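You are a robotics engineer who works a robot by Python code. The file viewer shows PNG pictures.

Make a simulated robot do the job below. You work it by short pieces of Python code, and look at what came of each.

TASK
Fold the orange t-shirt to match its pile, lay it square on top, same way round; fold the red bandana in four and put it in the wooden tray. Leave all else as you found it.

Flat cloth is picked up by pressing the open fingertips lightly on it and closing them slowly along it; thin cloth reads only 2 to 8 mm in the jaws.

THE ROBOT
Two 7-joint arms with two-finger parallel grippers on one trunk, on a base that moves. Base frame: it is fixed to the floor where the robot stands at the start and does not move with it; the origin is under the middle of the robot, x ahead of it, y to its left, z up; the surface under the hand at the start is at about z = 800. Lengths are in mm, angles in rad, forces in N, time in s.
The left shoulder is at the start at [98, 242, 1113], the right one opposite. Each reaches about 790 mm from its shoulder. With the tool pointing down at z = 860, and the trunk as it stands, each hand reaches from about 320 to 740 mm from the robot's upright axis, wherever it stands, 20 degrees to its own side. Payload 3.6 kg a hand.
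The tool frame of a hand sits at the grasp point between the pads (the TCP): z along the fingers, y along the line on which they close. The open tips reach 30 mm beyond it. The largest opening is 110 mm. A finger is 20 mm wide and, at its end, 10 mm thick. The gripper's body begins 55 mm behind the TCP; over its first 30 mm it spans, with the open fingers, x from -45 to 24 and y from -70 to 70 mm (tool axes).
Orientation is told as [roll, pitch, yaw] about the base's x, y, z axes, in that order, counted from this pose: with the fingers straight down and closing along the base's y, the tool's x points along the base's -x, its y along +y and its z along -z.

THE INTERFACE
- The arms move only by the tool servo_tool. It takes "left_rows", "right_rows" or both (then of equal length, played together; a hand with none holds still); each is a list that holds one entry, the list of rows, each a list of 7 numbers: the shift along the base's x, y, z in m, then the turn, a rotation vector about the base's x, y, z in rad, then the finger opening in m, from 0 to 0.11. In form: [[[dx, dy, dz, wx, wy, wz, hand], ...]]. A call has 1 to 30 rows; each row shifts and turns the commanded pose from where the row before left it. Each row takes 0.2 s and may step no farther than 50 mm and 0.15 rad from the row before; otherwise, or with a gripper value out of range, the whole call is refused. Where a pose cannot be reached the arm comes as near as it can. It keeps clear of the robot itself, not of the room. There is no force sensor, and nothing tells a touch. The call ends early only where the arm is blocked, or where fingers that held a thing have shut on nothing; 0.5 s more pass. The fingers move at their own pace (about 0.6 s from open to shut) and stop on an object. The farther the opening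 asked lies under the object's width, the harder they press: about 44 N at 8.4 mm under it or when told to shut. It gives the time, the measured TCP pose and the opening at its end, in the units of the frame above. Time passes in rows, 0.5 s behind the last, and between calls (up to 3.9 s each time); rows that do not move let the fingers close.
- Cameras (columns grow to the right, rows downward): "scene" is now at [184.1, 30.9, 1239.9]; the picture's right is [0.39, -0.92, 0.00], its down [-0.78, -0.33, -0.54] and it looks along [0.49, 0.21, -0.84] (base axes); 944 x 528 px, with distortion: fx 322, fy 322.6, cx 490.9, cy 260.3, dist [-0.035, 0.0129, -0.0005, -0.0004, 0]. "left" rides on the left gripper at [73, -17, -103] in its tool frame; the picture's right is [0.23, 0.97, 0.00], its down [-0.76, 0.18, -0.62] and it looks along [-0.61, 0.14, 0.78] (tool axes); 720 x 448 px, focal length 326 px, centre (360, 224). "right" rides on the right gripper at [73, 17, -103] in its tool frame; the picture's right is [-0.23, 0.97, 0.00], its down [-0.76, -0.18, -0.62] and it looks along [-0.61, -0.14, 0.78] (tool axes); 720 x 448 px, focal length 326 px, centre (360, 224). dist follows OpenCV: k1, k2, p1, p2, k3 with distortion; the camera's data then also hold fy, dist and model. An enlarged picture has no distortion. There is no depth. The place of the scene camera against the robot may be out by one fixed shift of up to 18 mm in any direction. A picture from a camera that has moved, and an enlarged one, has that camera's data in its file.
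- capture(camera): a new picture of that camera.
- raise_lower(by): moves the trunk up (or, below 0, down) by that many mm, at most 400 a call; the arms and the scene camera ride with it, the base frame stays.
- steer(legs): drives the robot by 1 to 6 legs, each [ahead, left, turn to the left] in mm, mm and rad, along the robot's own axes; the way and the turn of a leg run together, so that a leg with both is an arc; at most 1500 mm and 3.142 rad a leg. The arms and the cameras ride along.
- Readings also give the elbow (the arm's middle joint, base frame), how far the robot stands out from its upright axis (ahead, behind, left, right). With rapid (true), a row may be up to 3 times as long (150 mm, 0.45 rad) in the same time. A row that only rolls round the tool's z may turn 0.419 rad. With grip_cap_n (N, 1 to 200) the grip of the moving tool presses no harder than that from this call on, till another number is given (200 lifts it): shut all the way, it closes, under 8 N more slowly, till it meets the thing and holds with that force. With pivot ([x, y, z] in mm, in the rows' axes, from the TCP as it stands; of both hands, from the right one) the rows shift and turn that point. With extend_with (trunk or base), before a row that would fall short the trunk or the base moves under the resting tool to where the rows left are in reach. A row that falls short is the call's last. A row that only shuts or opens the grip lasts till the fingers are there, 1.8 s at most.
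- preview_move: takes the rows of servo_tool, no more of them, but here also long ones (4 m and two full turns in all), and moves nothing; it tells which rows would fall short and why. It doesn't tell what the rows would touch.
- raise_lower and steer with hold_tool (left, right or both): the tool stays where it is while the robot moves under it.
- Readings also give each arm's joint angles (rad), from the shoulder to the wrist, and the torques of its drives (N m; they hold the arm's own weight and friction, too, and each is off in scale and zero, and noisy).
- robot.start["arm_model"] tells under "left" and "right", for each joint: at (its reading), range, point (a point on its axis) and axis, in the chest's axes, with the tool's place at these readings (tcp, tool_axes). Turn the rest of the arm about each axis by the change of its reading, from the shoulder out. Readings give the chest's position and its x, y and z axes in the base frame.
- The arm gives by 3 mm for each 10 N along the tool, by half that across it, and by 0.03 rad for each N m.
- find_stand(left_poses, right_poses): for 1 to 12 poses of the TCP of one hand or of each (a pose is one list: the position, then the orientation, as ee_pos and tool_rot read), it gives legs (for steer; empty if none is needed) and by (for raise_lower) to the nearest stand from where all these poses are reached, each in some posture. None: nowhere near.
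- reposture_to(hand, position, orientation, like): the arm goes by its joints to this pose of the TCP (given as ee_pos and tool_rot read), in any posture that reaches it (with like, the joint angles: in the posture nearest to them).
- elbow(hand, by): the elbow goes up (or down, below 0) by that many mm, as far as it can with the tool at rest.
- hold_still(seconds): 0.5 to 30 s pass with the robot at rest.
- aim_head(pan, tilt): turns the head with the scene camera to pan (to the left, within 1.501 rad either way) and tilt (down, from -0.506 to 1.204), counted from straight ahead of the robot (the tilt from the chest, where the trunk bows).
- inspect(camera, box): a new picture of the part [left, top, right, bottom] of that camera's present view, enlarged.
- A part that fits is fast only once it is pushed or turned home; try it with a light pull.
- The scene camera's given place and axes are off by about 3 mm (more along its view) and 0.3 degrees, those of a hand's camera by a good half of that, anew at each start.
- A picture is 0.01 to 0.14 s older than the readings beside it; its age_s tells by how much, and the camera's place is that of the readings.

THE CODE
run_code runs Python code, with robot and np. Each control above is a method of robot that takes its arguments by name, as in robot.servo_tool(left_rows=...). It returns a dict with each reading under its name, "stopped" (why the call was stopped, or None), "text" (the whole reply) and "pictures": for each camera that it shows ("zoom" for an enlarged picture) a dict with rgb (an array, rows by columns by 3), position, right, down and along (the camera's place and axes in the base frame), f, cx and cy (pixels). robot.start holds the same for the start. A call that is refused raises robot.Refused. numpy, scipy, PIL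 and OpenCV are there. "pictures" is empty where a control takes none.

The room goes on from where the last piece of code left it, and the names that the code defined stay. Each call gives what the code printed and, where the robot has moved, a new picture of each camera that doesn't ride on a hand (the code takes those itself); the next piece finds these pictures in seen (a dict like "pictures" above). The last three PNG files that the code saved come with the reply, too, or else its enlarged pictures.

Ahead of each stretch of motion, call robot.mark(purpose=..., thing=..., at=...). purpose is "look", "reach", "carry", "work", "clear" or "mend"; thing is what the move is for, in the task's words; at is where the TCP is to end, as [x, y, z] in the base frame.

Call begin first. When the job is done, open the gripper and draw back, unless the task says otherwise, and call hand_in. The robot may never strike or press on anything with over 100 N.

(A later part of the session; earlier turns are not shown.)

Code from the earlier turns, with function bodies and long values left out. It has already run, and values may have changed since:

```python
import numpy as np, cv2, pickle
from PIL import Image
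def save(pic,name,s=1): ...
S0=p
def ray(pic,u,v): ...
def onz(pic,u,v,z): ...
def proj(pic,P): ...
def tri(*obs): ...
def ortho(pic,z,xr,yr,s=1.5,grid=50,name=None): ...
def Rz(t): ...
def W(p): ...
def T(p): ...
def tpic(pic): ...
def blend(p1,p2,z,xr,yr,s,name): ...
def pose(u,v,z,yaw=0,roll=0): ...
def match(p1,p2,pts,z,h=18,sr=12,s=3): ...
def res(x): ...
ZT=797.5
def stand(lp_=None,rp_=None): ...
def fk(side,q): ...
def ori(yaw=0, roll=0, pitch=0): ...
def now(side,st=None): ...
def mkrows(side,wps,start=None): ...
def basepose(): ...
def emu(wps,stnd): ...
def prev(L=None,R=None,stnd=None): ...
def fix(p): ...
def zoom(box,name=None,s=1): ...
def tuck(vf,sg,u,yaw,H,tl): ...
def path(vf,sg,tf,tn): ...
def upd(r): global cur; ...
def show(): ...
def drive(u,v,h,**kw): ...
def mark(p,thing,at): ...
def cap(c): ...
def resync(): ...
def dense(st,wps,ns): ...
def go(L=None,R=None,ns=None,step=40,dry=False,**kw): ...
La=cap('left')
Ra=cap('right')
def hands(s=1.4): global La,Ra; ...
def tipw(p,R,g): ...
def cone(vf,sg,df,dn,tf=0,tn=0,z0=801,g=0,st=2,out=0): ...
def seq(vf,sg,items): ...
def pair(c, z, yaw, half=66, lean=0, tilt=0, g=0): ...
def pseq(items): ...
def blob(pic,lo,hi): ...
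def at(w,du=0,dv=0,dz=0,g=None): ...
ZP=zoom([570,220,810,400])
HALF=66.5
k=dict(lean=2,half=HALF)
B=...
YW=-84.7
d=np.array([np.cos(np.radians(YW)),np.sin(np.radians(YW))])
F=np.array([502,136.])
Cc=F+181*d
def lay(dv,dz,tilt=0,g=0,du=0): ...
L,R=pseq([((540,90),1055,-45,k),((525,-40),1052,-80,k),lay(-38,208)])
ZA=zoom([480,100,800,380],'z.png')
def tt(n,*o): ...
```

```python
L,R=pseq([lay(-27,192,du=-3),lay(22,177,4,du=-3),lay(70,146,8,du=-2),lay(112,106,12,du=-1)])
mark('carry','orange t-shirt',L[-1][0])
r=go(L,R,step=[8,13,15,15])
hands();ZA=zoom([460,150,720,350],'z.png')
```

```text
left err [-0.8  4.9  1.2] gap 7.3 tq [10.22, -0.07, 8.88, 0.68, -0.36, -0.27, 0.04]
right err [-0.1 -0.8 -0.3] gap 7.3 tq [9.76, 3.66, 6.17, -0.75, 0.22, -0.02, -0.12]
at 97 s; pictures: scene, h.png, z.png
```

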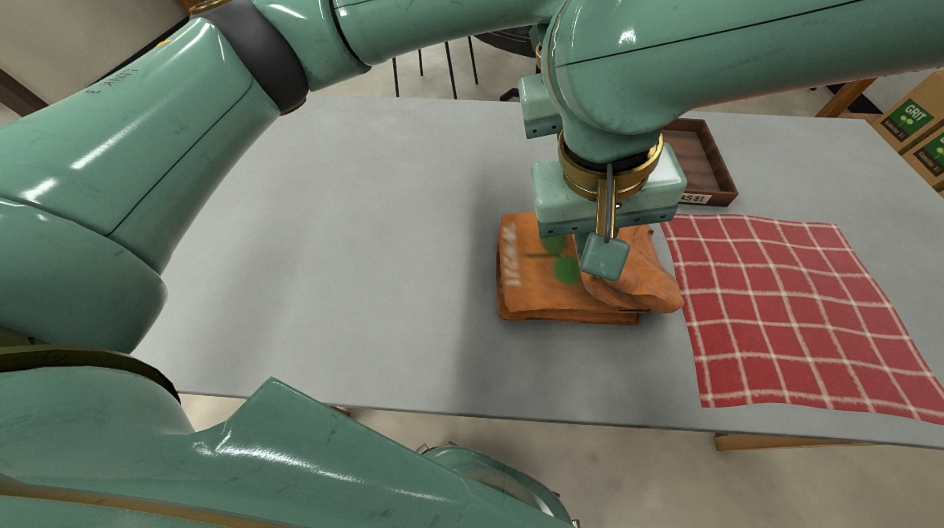

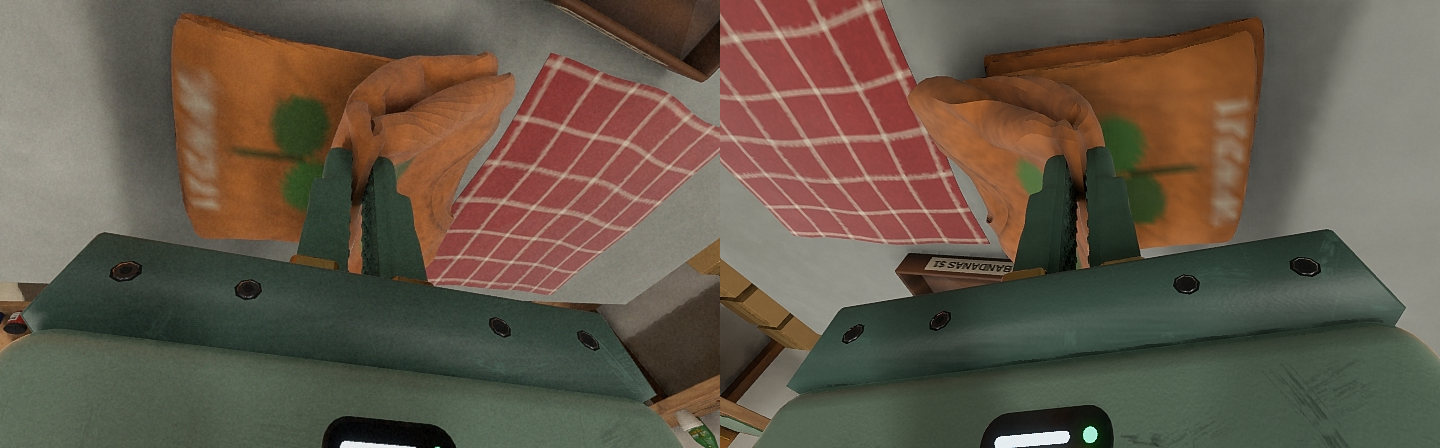

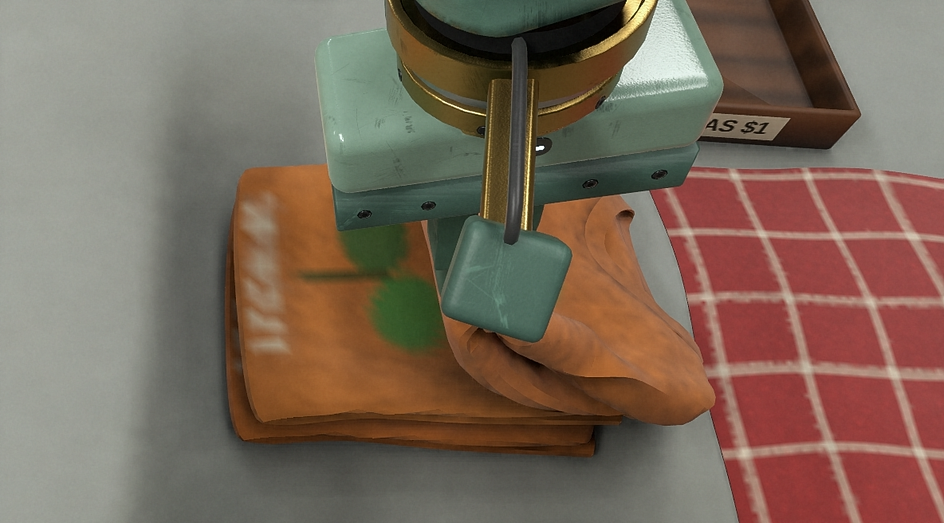

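```python
L,R=pseq([lay(150,68,14),lay(178,38,16),lay(186,22,17)])
R=[at(w,dv=2) for w in R];L=[at(w,dv=-1) for w in L]
go(L,R,dry=True)
mark('carry','orange t-shirt',L[-1][0])
r=go(L,R,step=[14,12,8]);show()
hands();ZA=zoom([460,150,720,350],'z.png')
```

```text
5 every row is in reach
left err [-1.4  4.9  2.1] gap 7.7 tq [7.69, 2.34, 8.04, 1.64, -0.53, -0.16, 0.03]
right err [-0.1 -0.3  1. ] gap 7.3 tq [8.72, 2.79, 5.91, -0.41, 0.44, 0.29, -0.09]
left [566.6 159.9 882.8] [-174.5  -17.5    0.2] gap 7.7 q [1.375, 0.777, -1.222, 1.957, 1.881, -1.707, -1.08]
right [433.4 145.2 881.7] [  6.2 -16.5  -3.8] gap 7.3 q [2.1, -0.3, -1.97, 1.646, 2.262, -1.623, 1.892]
base [ 49.6 185.  -19.2] t 100.3
at 101 s; pictures: scene, h.png, z.png
```

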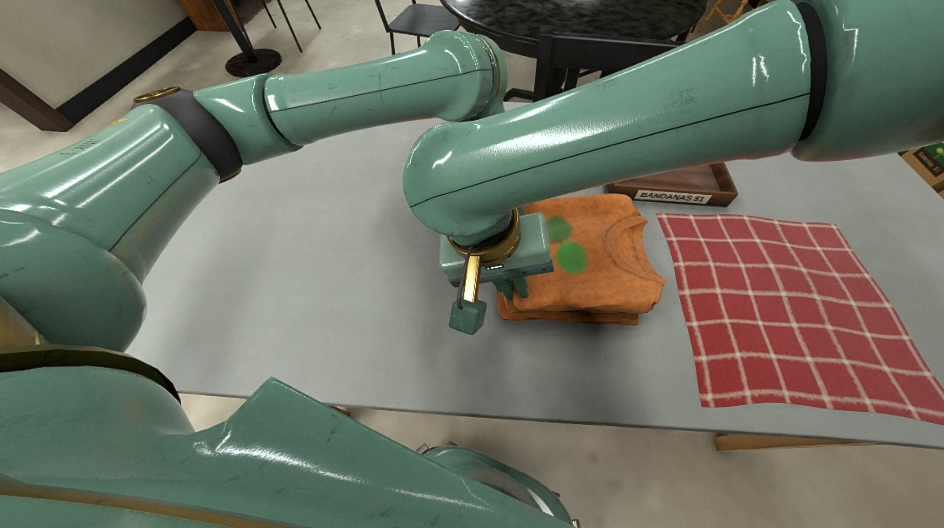

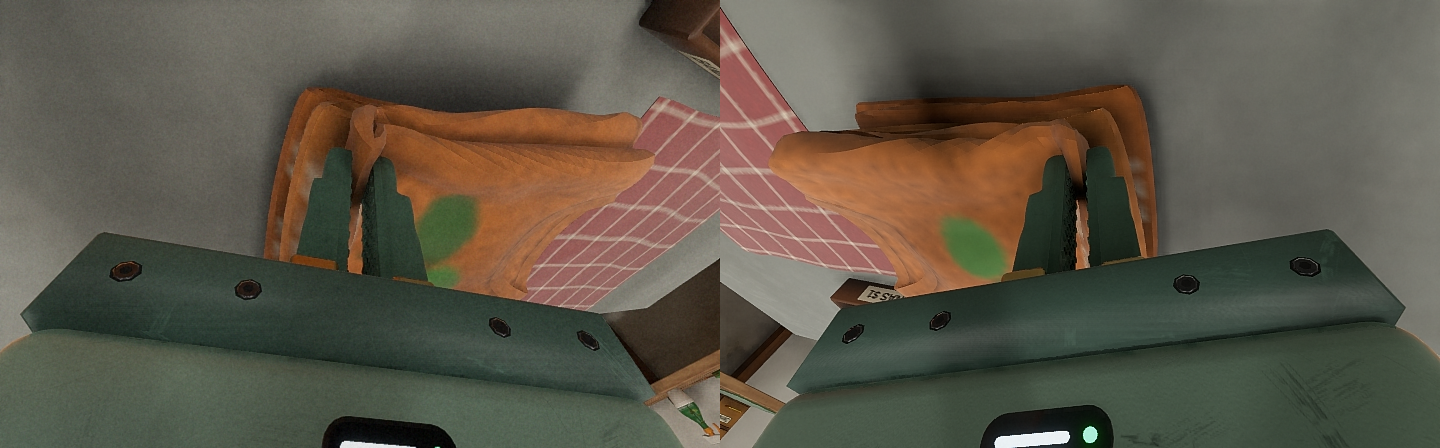

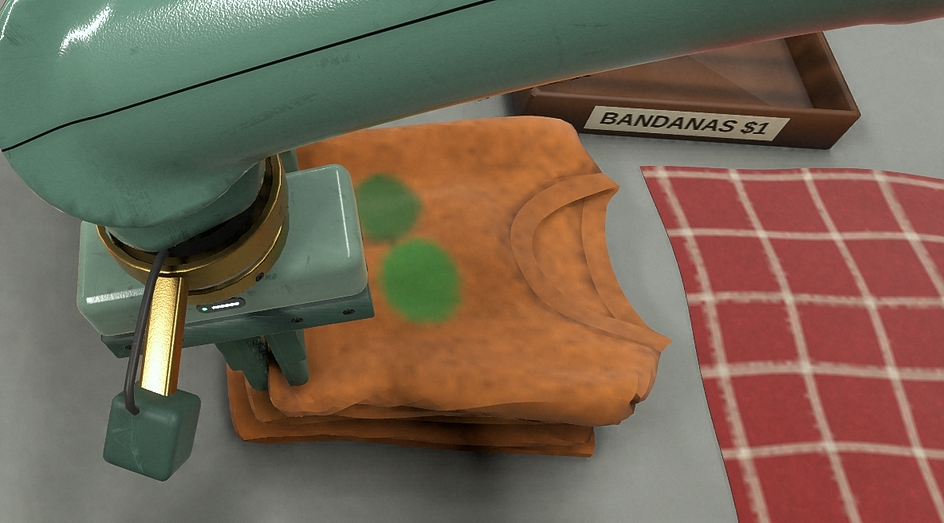

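```python
tt('far shoulder',(ZA,572,124),(La,655,156));tt('near shoulder',(ZA,640,398),(Ra,50,160));tt('bright leaf',(ZA,420,280),(Ra,254,247));tt('dark leaf',(ZA,385,206),(La,447,227))
for z in(835,845,855): print(z,'necks',T(onz(ZA,672,342,z)).round(),T(onz(ZA,620,188,z)).round())
a=ortho(tpic(ZA),850,(380,660),(-100,220),2.2);b=ortho(tpic(ZP),830,(380,660),(-100,220),2.2)
Image.fromarray(np.hstack([a,b])).save('o.png')
save(robot.inspect(camera='left',box=[260,60,680,300])['pictures']['zoom'],'zl.png',1.5);save(robot.inspect(camera='right',box=[30,60,450,300])['pictures']['zoom'],'zr.png',1.5)
```

```text
far shoulder [608. -38. 859.] [1.0, 1.0]
near shoulder [422. -35. 872.] [2.2, 2.2]
bright leaf [487.  63. 863.] [0.9, 0.9]
dark leaf [538.  80. 857.] [2.6, 2.6]
835 necks [473. -79. 835.] [581. -72. 835.]
845 necks [467. -73. 845.] [573. -67. 845.]
855 necks [461. -67. 855.] [564. -61. 855.]
at 101 s; pictures: o.png, zl.png, zr.png
```

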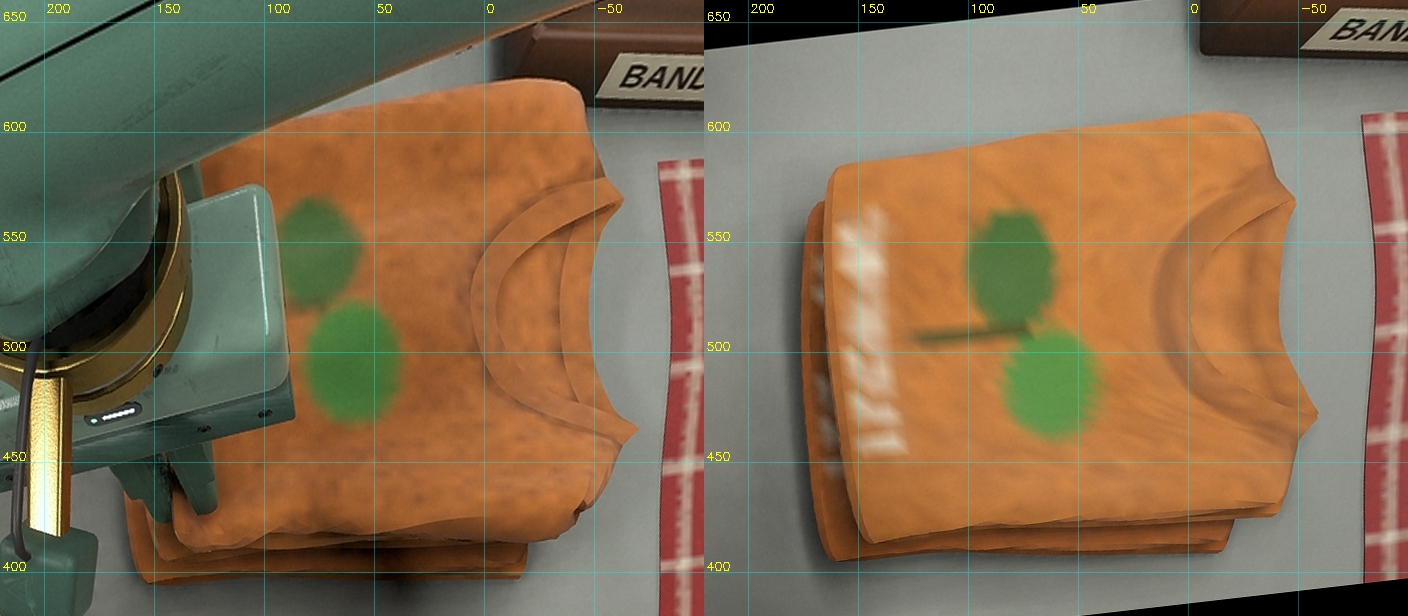

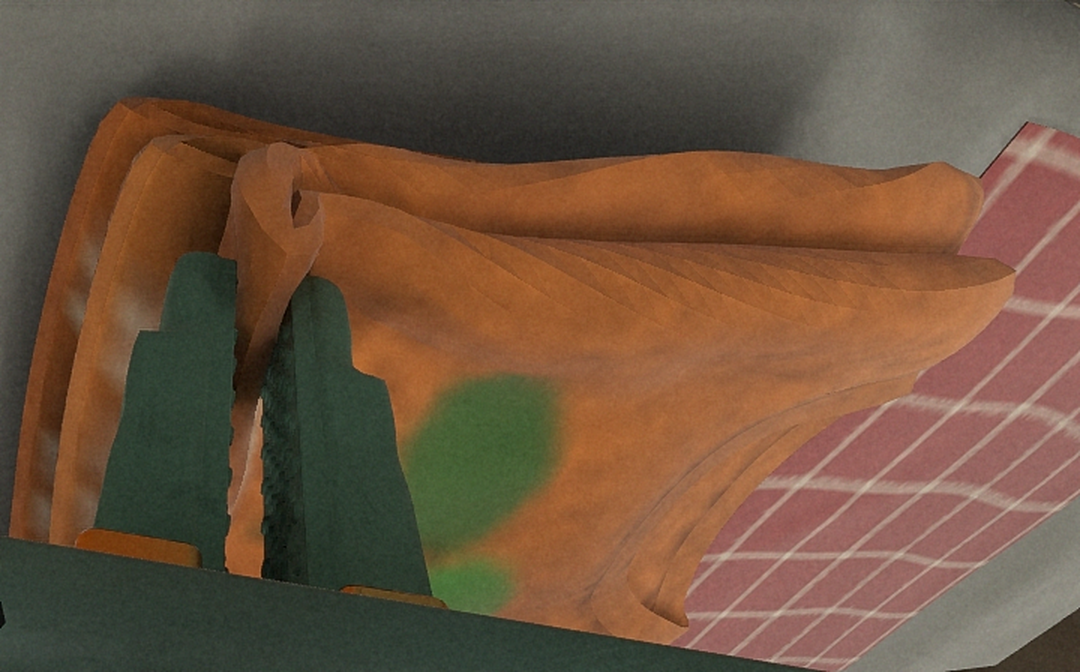

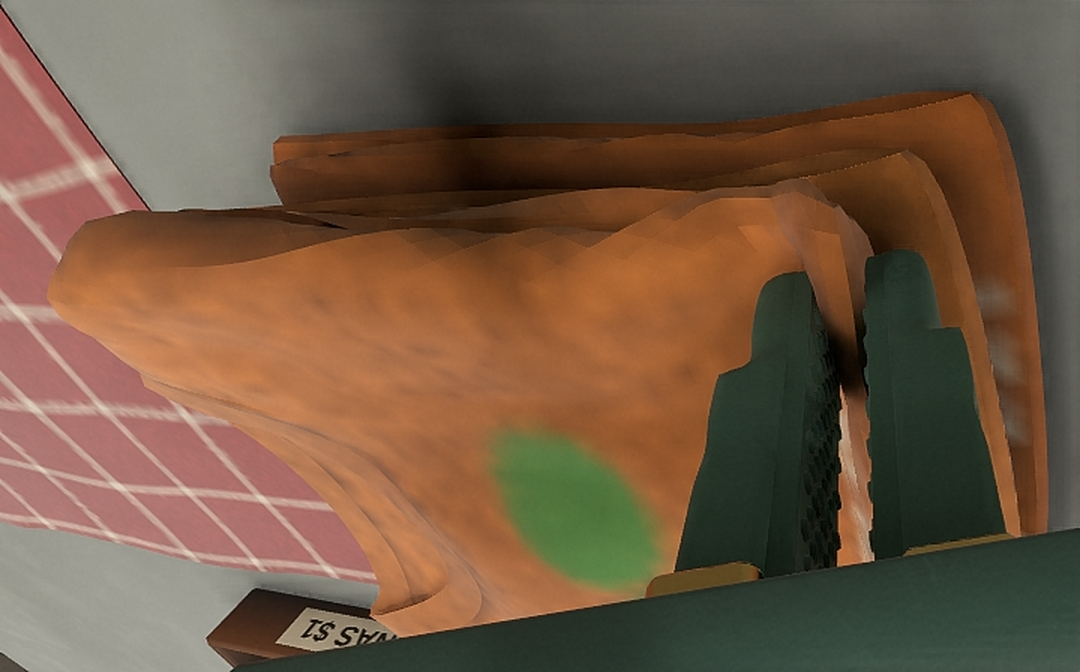

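```python
L,R=pseq([lay(195,23,15,g=28),lay(204,60,6,g=34)])
R=[at(w,dv=2) for w in R];L=[at(w,dv=-4) for w in L]
L+=[((580,210,960),ori(-150),50),((540,260,990),ori(-110),50)];R+=[((425,90,970),ori(5),50),((420,-100,1000),ori(5),50)]
go(L,R,dry=True)
mark('clear','orange t-shirt',L[-1][0])
r=go(L,R,ns=[3,3,3,4]);show()
hands();ZA=zoom([460,150,720,350],'z.png')
```

```text
12 every row is in reach
left err [-1.   4.6  1.6] gap 49.7 tq [7.14, -1.83, 7.98, -0.26, -0.02, -0.26, 0.06]
right err [-1.  -0.7 -0.1] gap 50.4 tq [10.37, -0.85, 6.47, -1.03, 0.23, -0.09, -0.07]
left [539.  264.6 991.6] [-1.093e+02  1.000e-01 -3.000e-01] gap 49.7 q [2.026, 0.977, -1.62, 2.133, 2.416, -1.993, 0.241]
right [ 419.  -100.7  999.9] [ 5.3  0.2 -0.2] gap 50.4 q [2.199, 0.702, -1.799, 2.051, 2.412, -1.763, 1.417]
base [ 49.5 185.1 -19.2] t 104.1
at 104 s; pictures: scene, h.png, z.png
```

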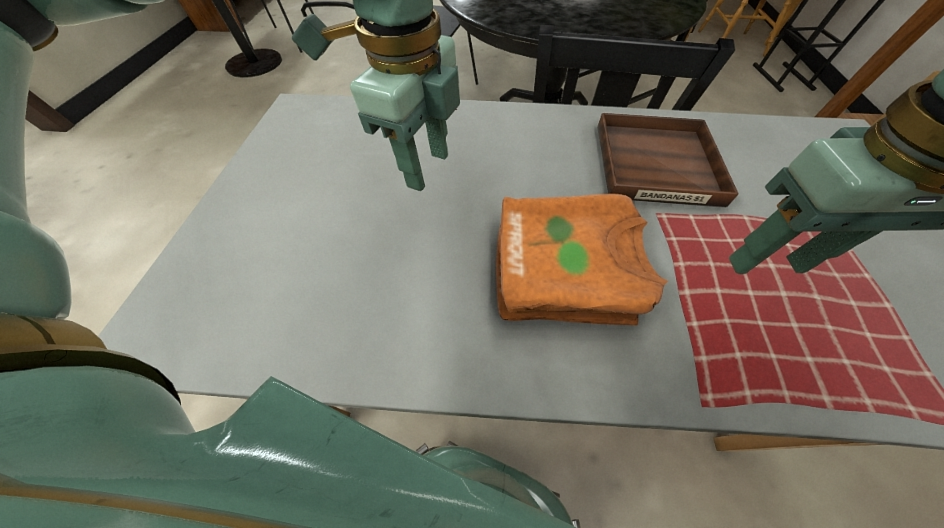

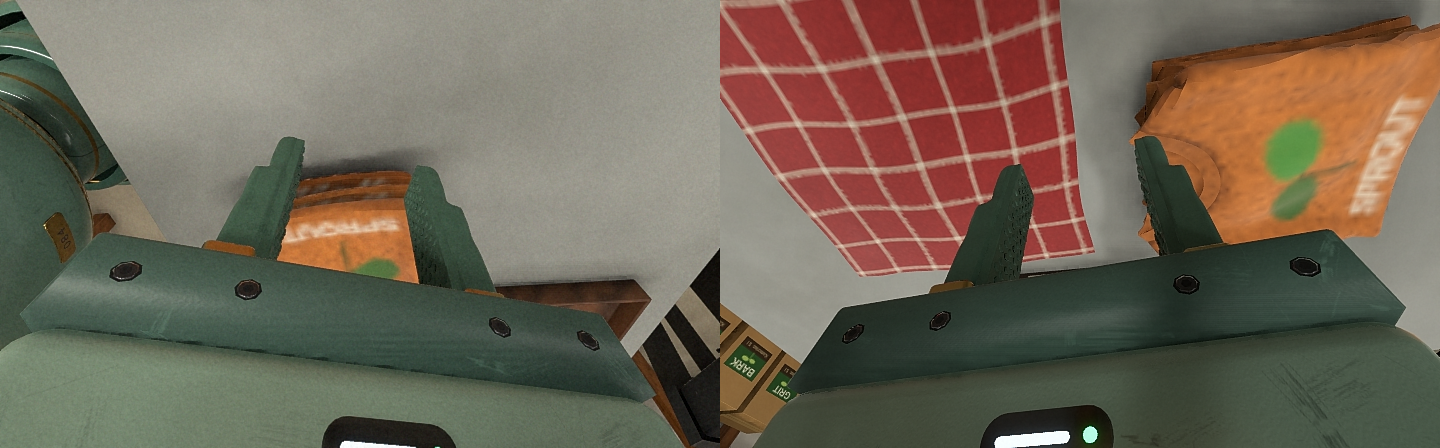

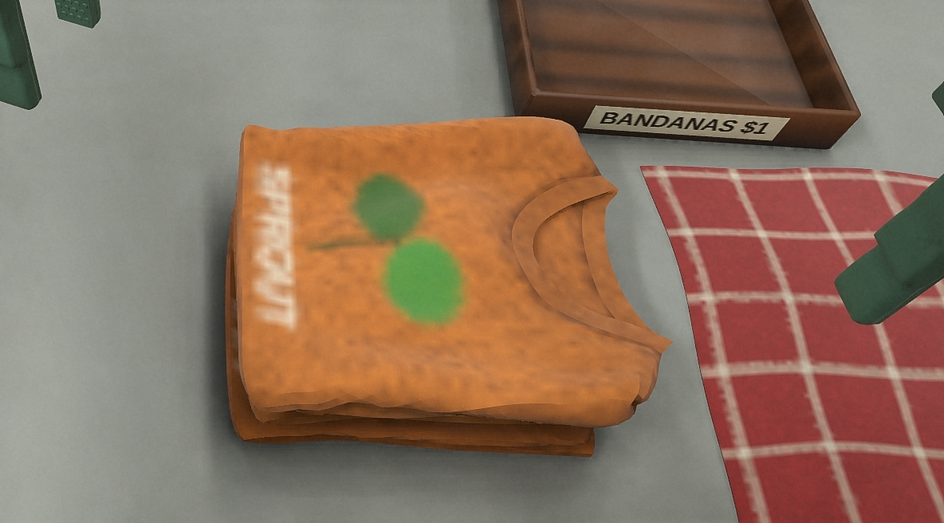

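```python
resync()
ZRr=robot.inspect(camera='right',box=[380,0,720,270])['pictures']['zoom'];save(ZRr,'zr.png',1.5)
tt('bright leaf',(ZA,423,281),(Ra,574,150));tt('dark leaf',(ZA,389,206),(Ra,573,197));tt('far fold',(ZA,246,127),(Ra,660,235));tt('T',(ZA,278,318),(Ra,692,104),(La,291,235));tt('S',(ZA,275,172),(Ra,640,210),(La,396,224));tt('near neck',(ZA,671,343),(Ra,411,139))
a=ortho(tpic(ZA),855,(380,660),(-100,220),2.2);b=ortho(tpic(ZP),830,(380,660),(-100,220),2.2)
Image.fromarray(np.hstack([a,b])).save('o.png')
S=cap('scene');a=ortho(tpic(S),799,(270,960),(-500,30),1.3);b=ortho(tpic(Ra),800,(270,960),(-500,30),1.3)
Image.fromarray(np.hstack([a,b])).save('o2.png')
```

```text
bright leaf [483.  62. 866.] [0.2, 0.2]
dark leaf [535.  77. 862.] [1.2, 1.2]
far fold [580. 160. 874.] [0.2, 0.2]
T [460. 142. 858.] [3.7, 2.2, 2.7]
S [561. 144. 857.] [2.6, 1.6, 1.7]
near neck [459. -65. 858.] [0.5, 0.5]
at 104 s; pictures: zr.png, o.png, o2.png
```

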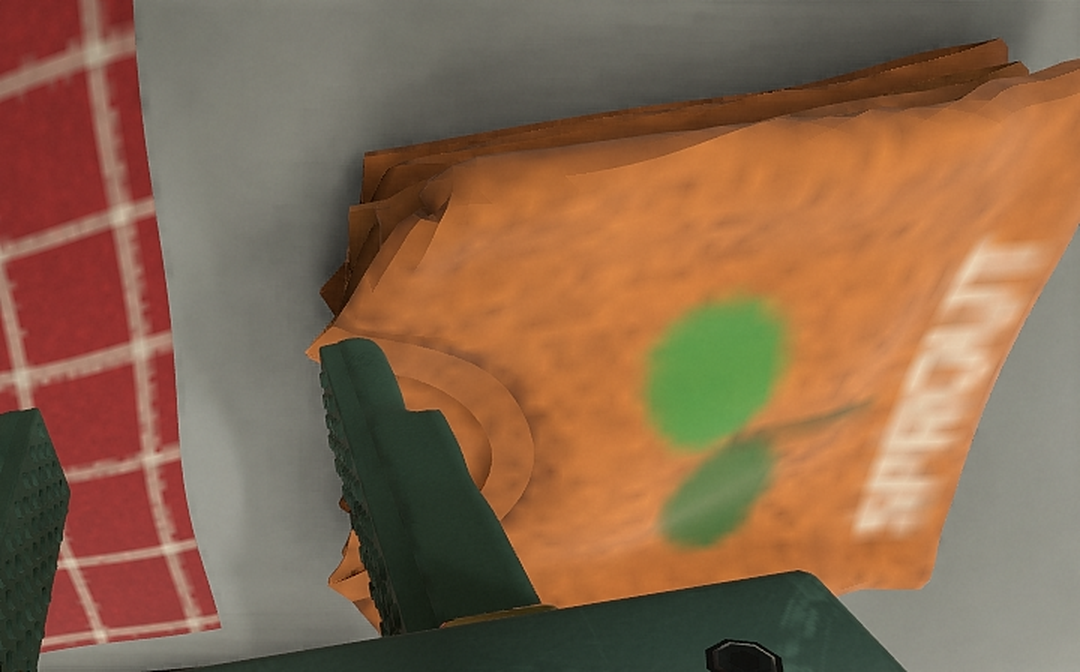

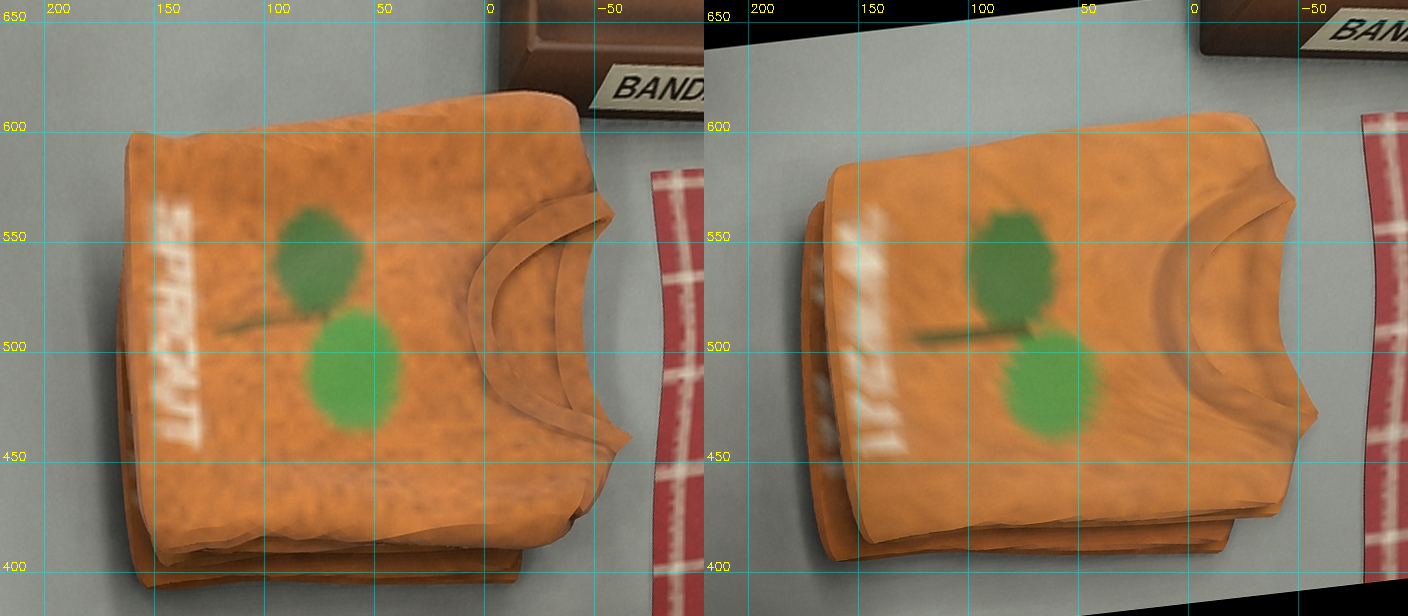

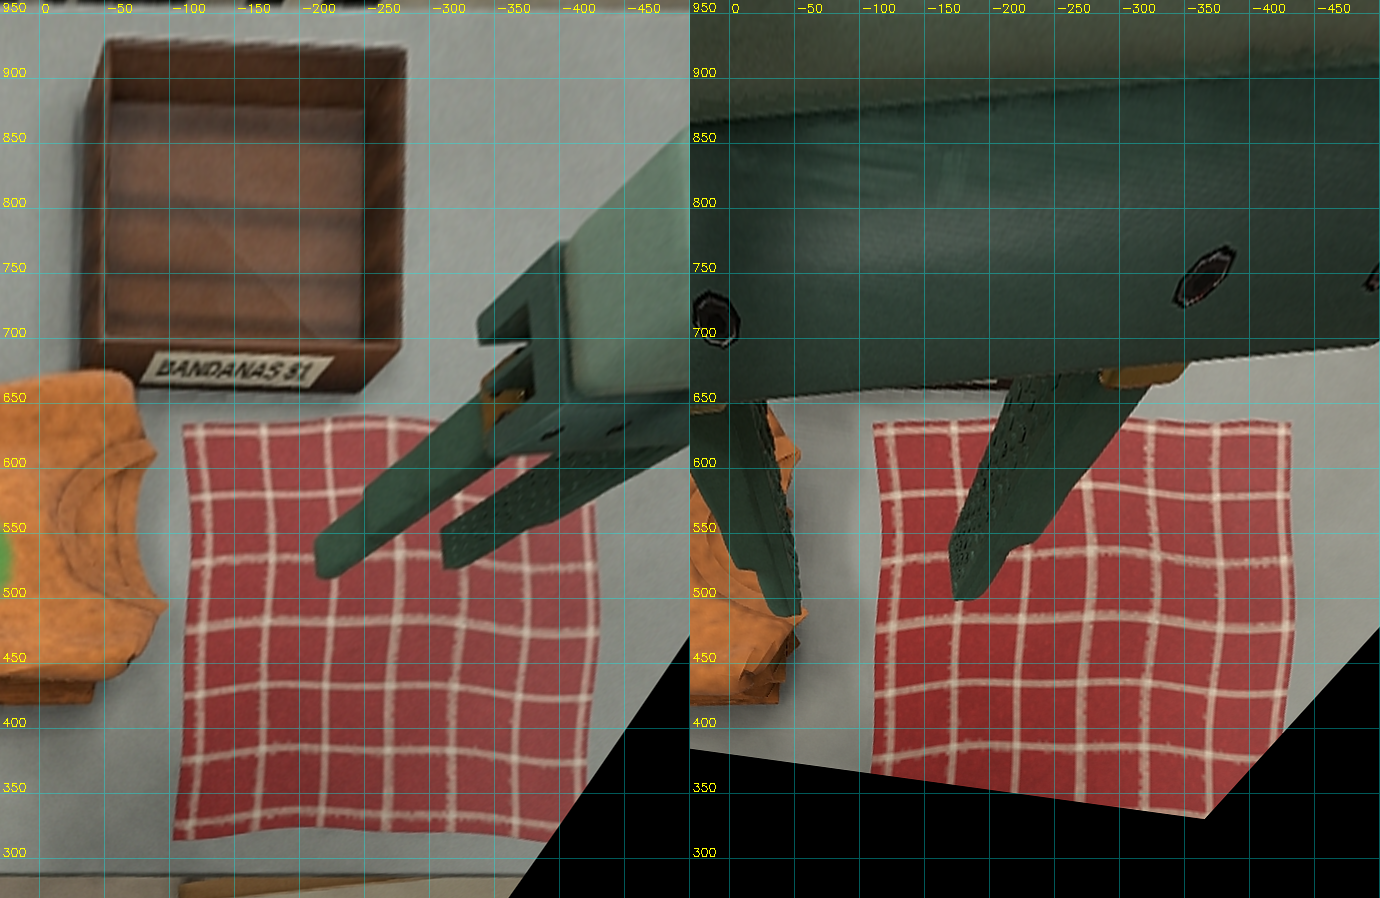

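```python
ZT1=zoom([585,100,755,220],'z.png')
ZT0=fix(S0)
for n,a,b in [('rim near left',(447,156),None),('rim near right',(556,151),None)]: pass
def P2(c,z,yaw,half,**k): return (c,z,yaw,dict(half=half,**k))
F1=[P2((474,-269),850,0,136),P2((474,-269),796,0,136),P2((590,-269),955,0,136,tilt=5),P2((490,-269),805,0,136,tilt=20),P2((480,-269),860,0,136)]
F2=[P2((553,-269),900,-45,110,lean=3),P2((553,-269),870,-90,59,lean=4),P2((553,-269),797,-90,59,lean=4),P2((553,-269),975,-90,59,lean=4),P2((690,-200),995,-45,59,lean=4,tilt=10),P2((845,-142),985,0,59,lean=4,tilt=28),P2((845,-142),945,0,59,lean=4,tilt=28),P2((712,-142),815,0,59,lean=4,tilt=15)]
for stnd in [(135,-200,0),(140,-180,-3),(150,-170,0),(140,-160,-6),(120,-230,0)]:
    L,R=pseq(F1+F2);print(stnd,prev(L,R,stnd)['text'][:330])
```

```text
(135, -200, 0) right hand would fall short: row 4, 5 (row 4: joint 4 at its end (1 is at the shoulder); short by 67.0 mm and 0.105 rad; another posture of the arm reaches the last pose; with extend_with the robot looks for a place from which the rows are in reach)
(140, -180, -3) right hand would fall short: row 4, 5 (row 4: joint 4 at its end (1 is at the shoulder); short by 59.0 mm and 0.087 rad; another posture of the arm reaches the last pose; with extend_with the robot looks for a place from which the rows are in reach)
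(150, -170, 0) right hand would fall short: row 1, 2, 4, 5, 6, 7 (row 1: joint 4 at its end (1 is at the shoulder); short by 25.0 mm and 0.14 rad; another posture of the arm reaches the last pose; with extend_with the robot looks for a place from which the rows are in reach)
(140, -160, -6) right hand would fall short: row 4, 5 (row 4: joint 4 at its end (1 is at the shoulder); short by 36.0 mm and 0.052 rad; another posture of the arm reaches the last pose; with extend_with the robot looks for a place from which the rows are in reach)
(120, -230, 0) right hand would fall short: row 4, 5 (row 4: joint 4 at its end (1 is at the shoulder); short by 31.0 mm and 0.052 rad; another posture of the arm reaches the last pose; with extend_with the robot looks for a place from which the rows are in reach)
at 104 s; pictures: scene, z.png
```

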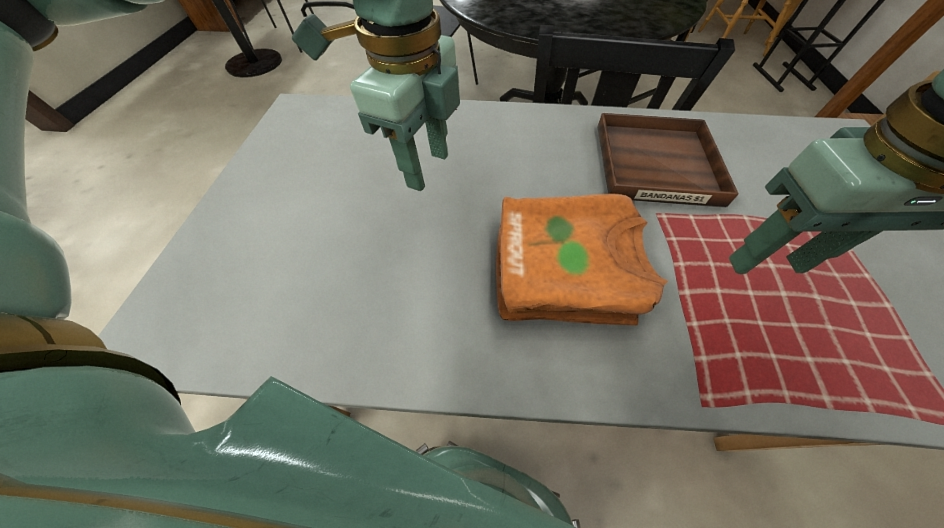

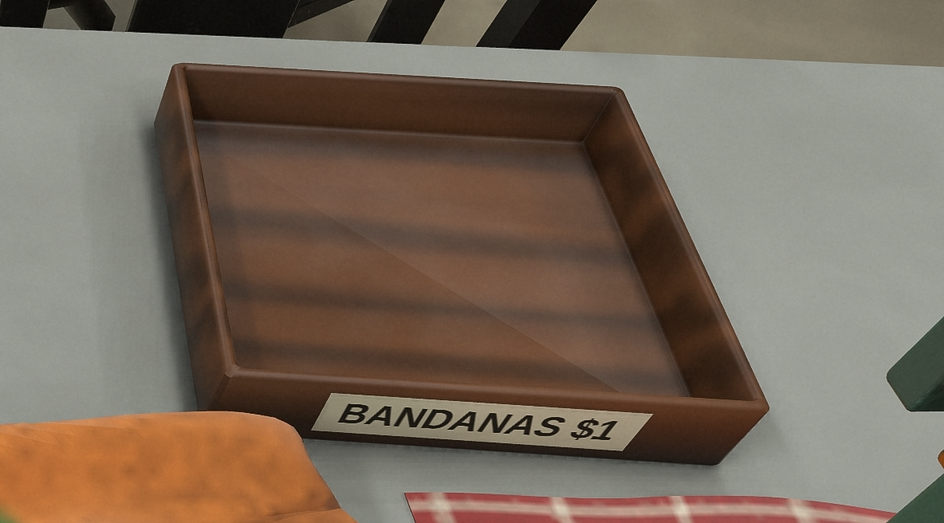

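```python
b=T(onz(ZT1,718,464,ZT));print('bottom near right',b.round(),'bottom far left',T(onz(ZT1,155,123,ZT)).round())
for z in(828,832,836):
    print(z,[T(onz(ZT1,*uv,z))[:2].round() for uv in[(231,375),(767,408),(620,88),(176,65)]])
for z in(802,805):print('floor',z,T(onz(ZT1,583,142,z)).round(),T(onz(ZT1,196,121,z)).round())
F1=[P2((474,-269),850,0,136),P2((474,-269),796,0,136),P2((600,-269),955,0,136,tilt=5),P2((495,-269),805,0,136,tilt=15),P2((480,-269),860,0,136)]
for stnd in [(120,-170,-6),(110,-180,-4),(120,-150,-8),(125,-160,-10),(110,-200,0),(115,-170,0)]:
    L,R=pseq(F1+F2);print(stnd,prev(L,R,stnd)['text'][:330])
```

```text
bottom near right [ 658. -247.  798.] bottom far left [878. -36. 798.]
828 [array([666., -35.]), array([ 661., -249.]), array([ 876., -253.]), array([881., -38.])]
832 [array([662., -33.]), array([ 657., -245.]), array([ 869., -249.]), array([874., -36.])]
836 [array([658., -31.]), array([ 653., -241.]), array([ 863., -245.]), array([868., -35.])]
floor 802 [ 870. -247.  802.] [874. -55. 802.]
floor 805 [ 865. -244.  805.] [870. -54. 805.]
(120, -170, -6) every row is in reach
(110, -180, -4) every row is in reach
(120, -150, -8) every row is in reach
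(125, -160, -10) every row is in reach
(110, -200, 0) every row is in reach
(115, -170, 0) every row is in reach
at 104 s; pictures: scene
```

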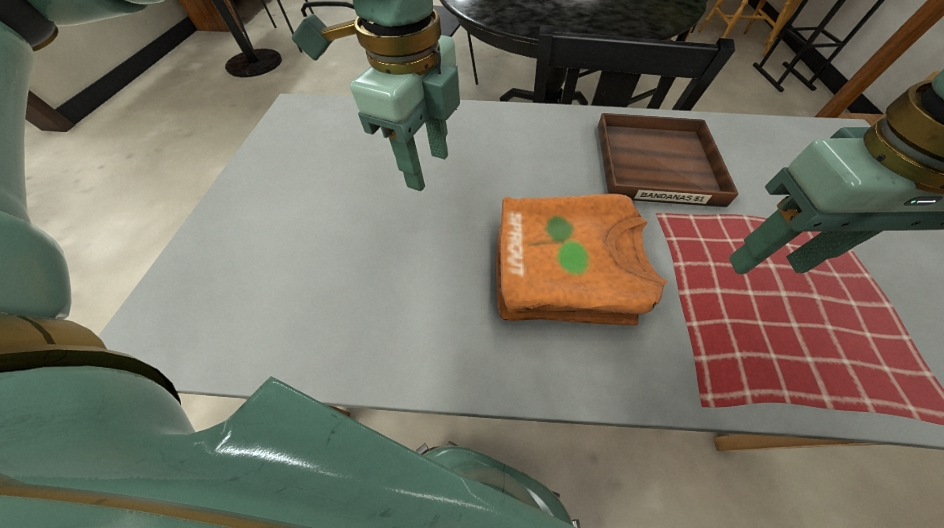

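```python
mark('reach','red bandana',(474,-133,826))
r=drive(115,-172,-4);resync();show()
S=cap('scene');ortho(tpic(S),799,(270,960),(-500,200),1.2,name='o2.png')
L,R=pseq([P2((485,-265),915,0,140,g=46),P2((474,-269),835,0,136,g=46)])
r=go(L,R,step=[35,22]);show()
hands()
a=ortho(tpic(La),799,(300,660),(-300,-50),2.2);b=ortho(tpic(Ra),799,(300,660),(-480,-230),2.2)
Image.fromarray(np.hstack([a,b])).save('o.png')
```

```text
left [567.7  39.6 991.3] [-94.5   0.2  -0.1] gap 49.7 q [2.026, 0.976, -1.62, 2.131, 2.417, -1.993, 0.237]
right [ 546.7 -343.7 1000.1] [20.3  0.1 -0.1] gap 50.4 q [2.203, 0.698, -1.801, 2.049, 2.416, -1.765, 1.421]
base [ 116.  -160.4   -4.1] t 106.8
left err [-1.1  0.   0.2] gap 46.5 tq [7.96, 0.35, 8.09, 1.37, -0.13, -0.15, 0.05]
right err [0.  0.1 0.5] gap 47.2 tq [8.25, 1.67, 5.81, 1.6, 0.13, 0.02, -0.09]
left [ 472.9 -133.   865.2] [-90.    0.2  -0.2] gap 46.5 q [1.789, 0.393, -1.785, 2.215, 1.948, -1.682, 0.845]
right [ 474.  -404.9  865.5] [90.2  0.2  0.1] gap 47.2 q [1.669, 1.016, -1.672, 2.365, 1.934, -1.775, 0.269]
base [ 116.  -160.4   -4.1] t 109.9
at 110 s; pictures: scene, o2.png, h.png, o.png
```

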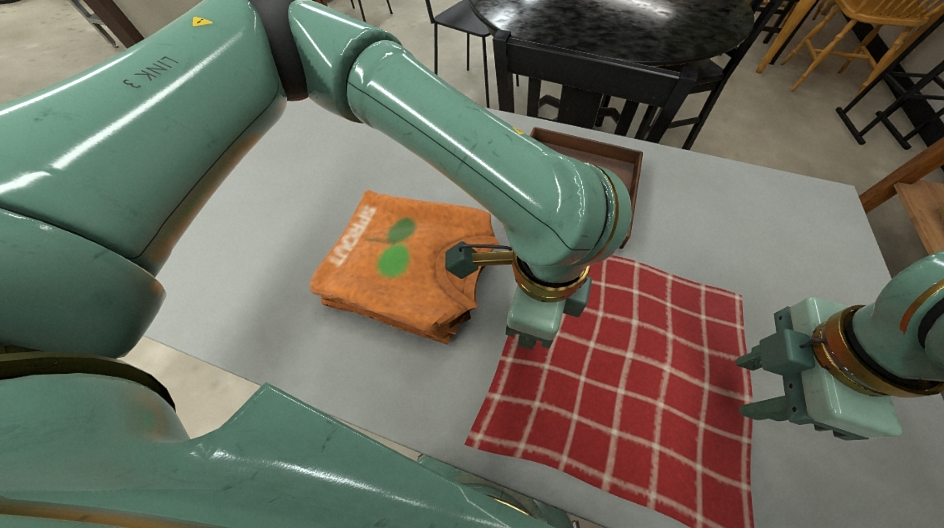

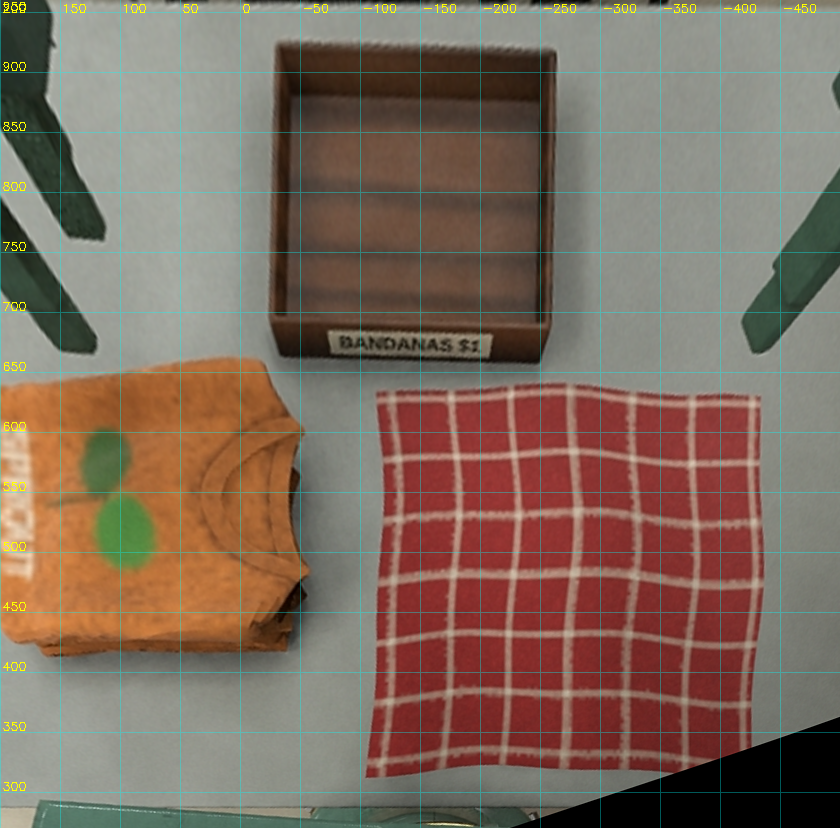

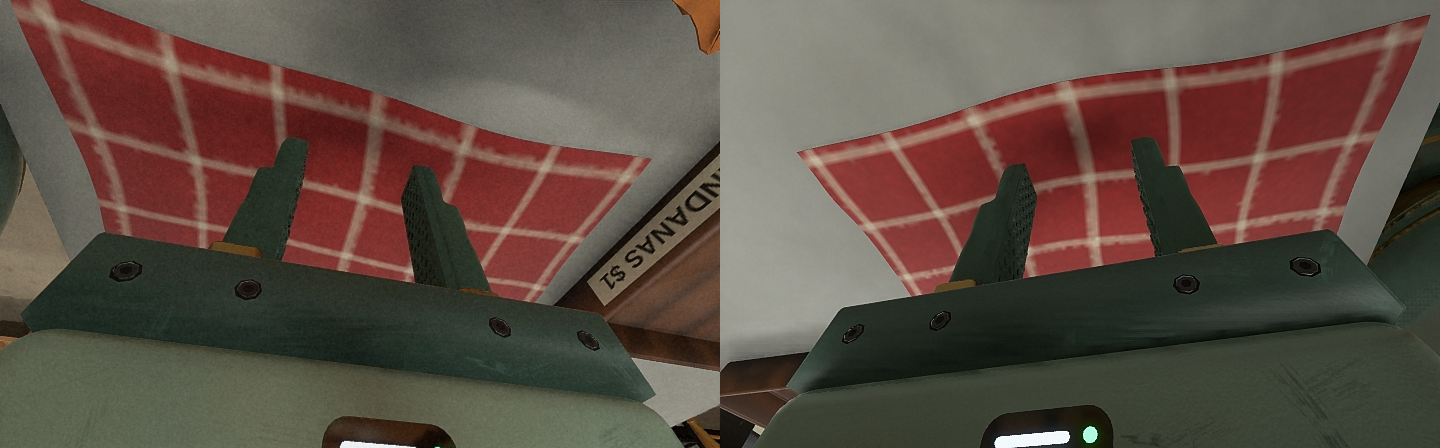

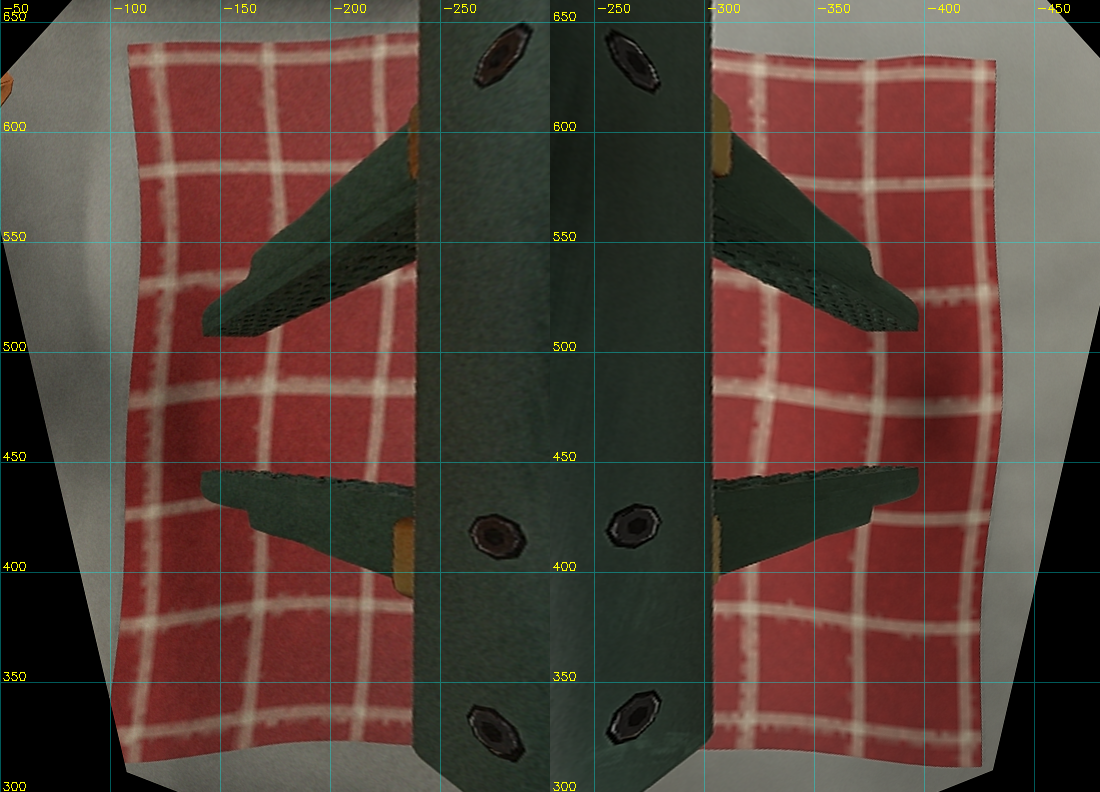

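```python
l=((477.5,-132,825.5),ori(-90),46);r_=((472.5,-410,825),ori(90),46)
l=(np.array(l[0]),)+l[1:];r_=(np.array(r_[0]),)+r_[1:]
r=go([at(l,dz=14),l],[at(r_,dz=14),r_],step=[14,5])
eL=now('left')[0][2]-l[0][2];eR=now('right')[0][2]-r_[0][2]
if 2<eL<8 and 2<eR<8:
    mark('work','red bandana',l[0])
    r=go([at(l,g=0)]*2,[at(r_,g=0)]*2,ns=[10,2])
hands()
```

```text
left err [-1.  -0.9  6.1] gap 46.5 tq [5.21, -0.26, 2.76, 1.4, 0.15, -0.25, 0.08]
right err [-0.   0.1  5.7] gap 44.4 tq [4.88, 1.72, 1.7, 0.95, 0.06, 0.01, -0.07]
left err [-1.7 -0.8  6.1] gap 2.1 tq [5.28, -0.34, 3.82, 1.02, -0.18, -0.01, 0.06]
right err [-0.6  0.7  5.5] gap 2.1 tq [4.92, 2.63, 2.08, 0.53, -0.18, -0.3, -0.12]
at 116 s; pictures: scene, h.png
```

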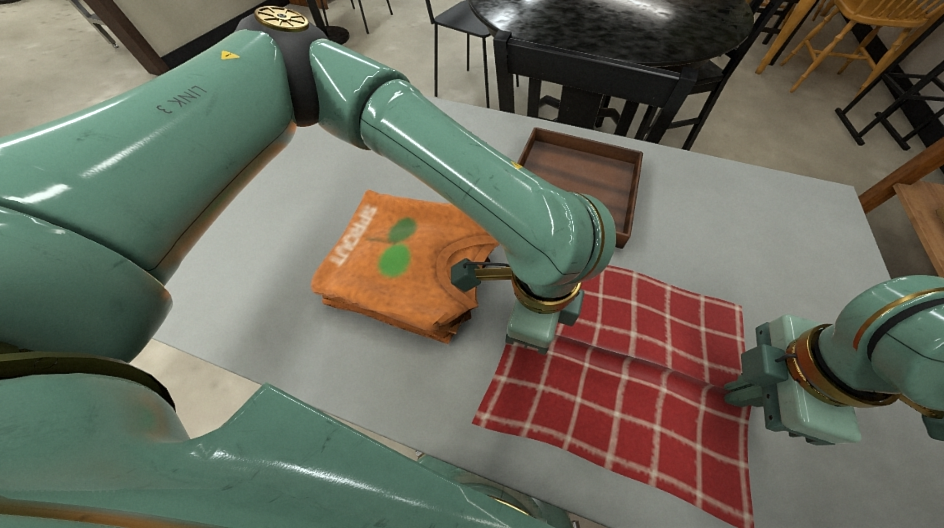

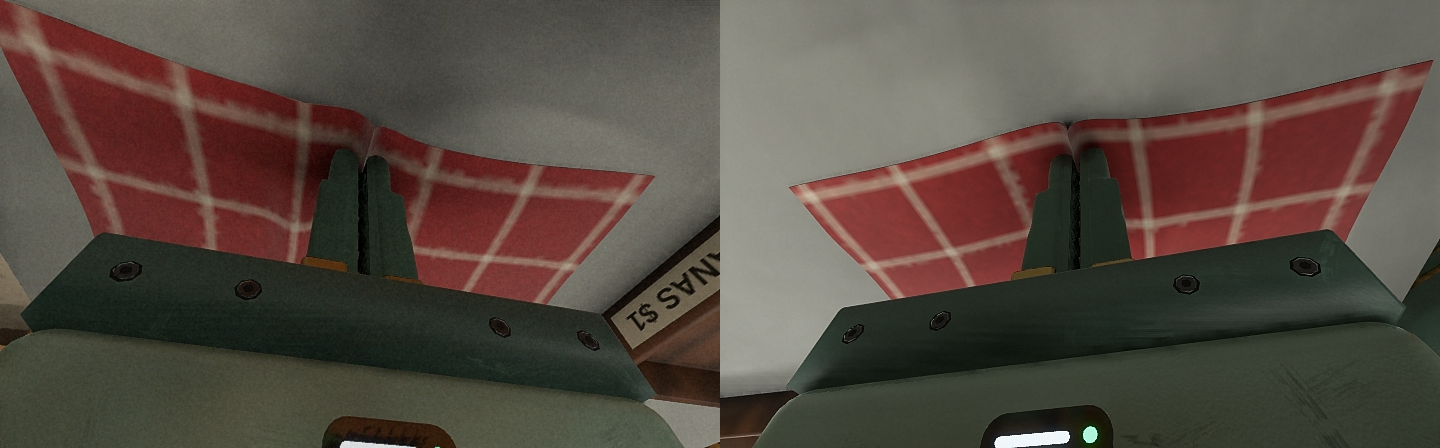

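```python
def B1(u,z,tilt=0,g=0): return P2((u,-271),z,0.3,140,tilt=tilt,g=g)
L,R=pseq([B1(480,818),B1(545,895,2),B1(615,945,4),B1(624,956,4)])
L2,R2=pseq([B1(618,937,6),B1(585,912,10),B1(545,875,14),B1(505,835,16),B1(484,808,16),B1(474,809,15,20),B1(466,840,5,28)])
go(L+L2,R+R2,dry=True,step=45)
mark('work','red bandana',L[-1][0])
r=go(L,R,step=[10,20,18,8])
hands();ZA=zoom([480,130,860,440],'z.png')
```

```text
17 right hand would fall short: row 15 (row 15: joint 4 at its end (1 is at the shoulder); short by 6.0 mm and 0.0 rad; another posture of the arm reaches the last pose; with extend_with the robot looks for a place from which the rows are in reach)
left err [-0.7 -1.   0.4] gap 2.1 tq [9.9, 1.25, 8.44, -0.25, -0.43, -0.38, 0.08]
right err [ 0.1 -0.  -0. ] gap 2.1 tq [11.05, 0.85, 7.02, 0.08, -0.13, -0.2, -0.09]
at 120 s; pictures: scene, h.png, z.png
```

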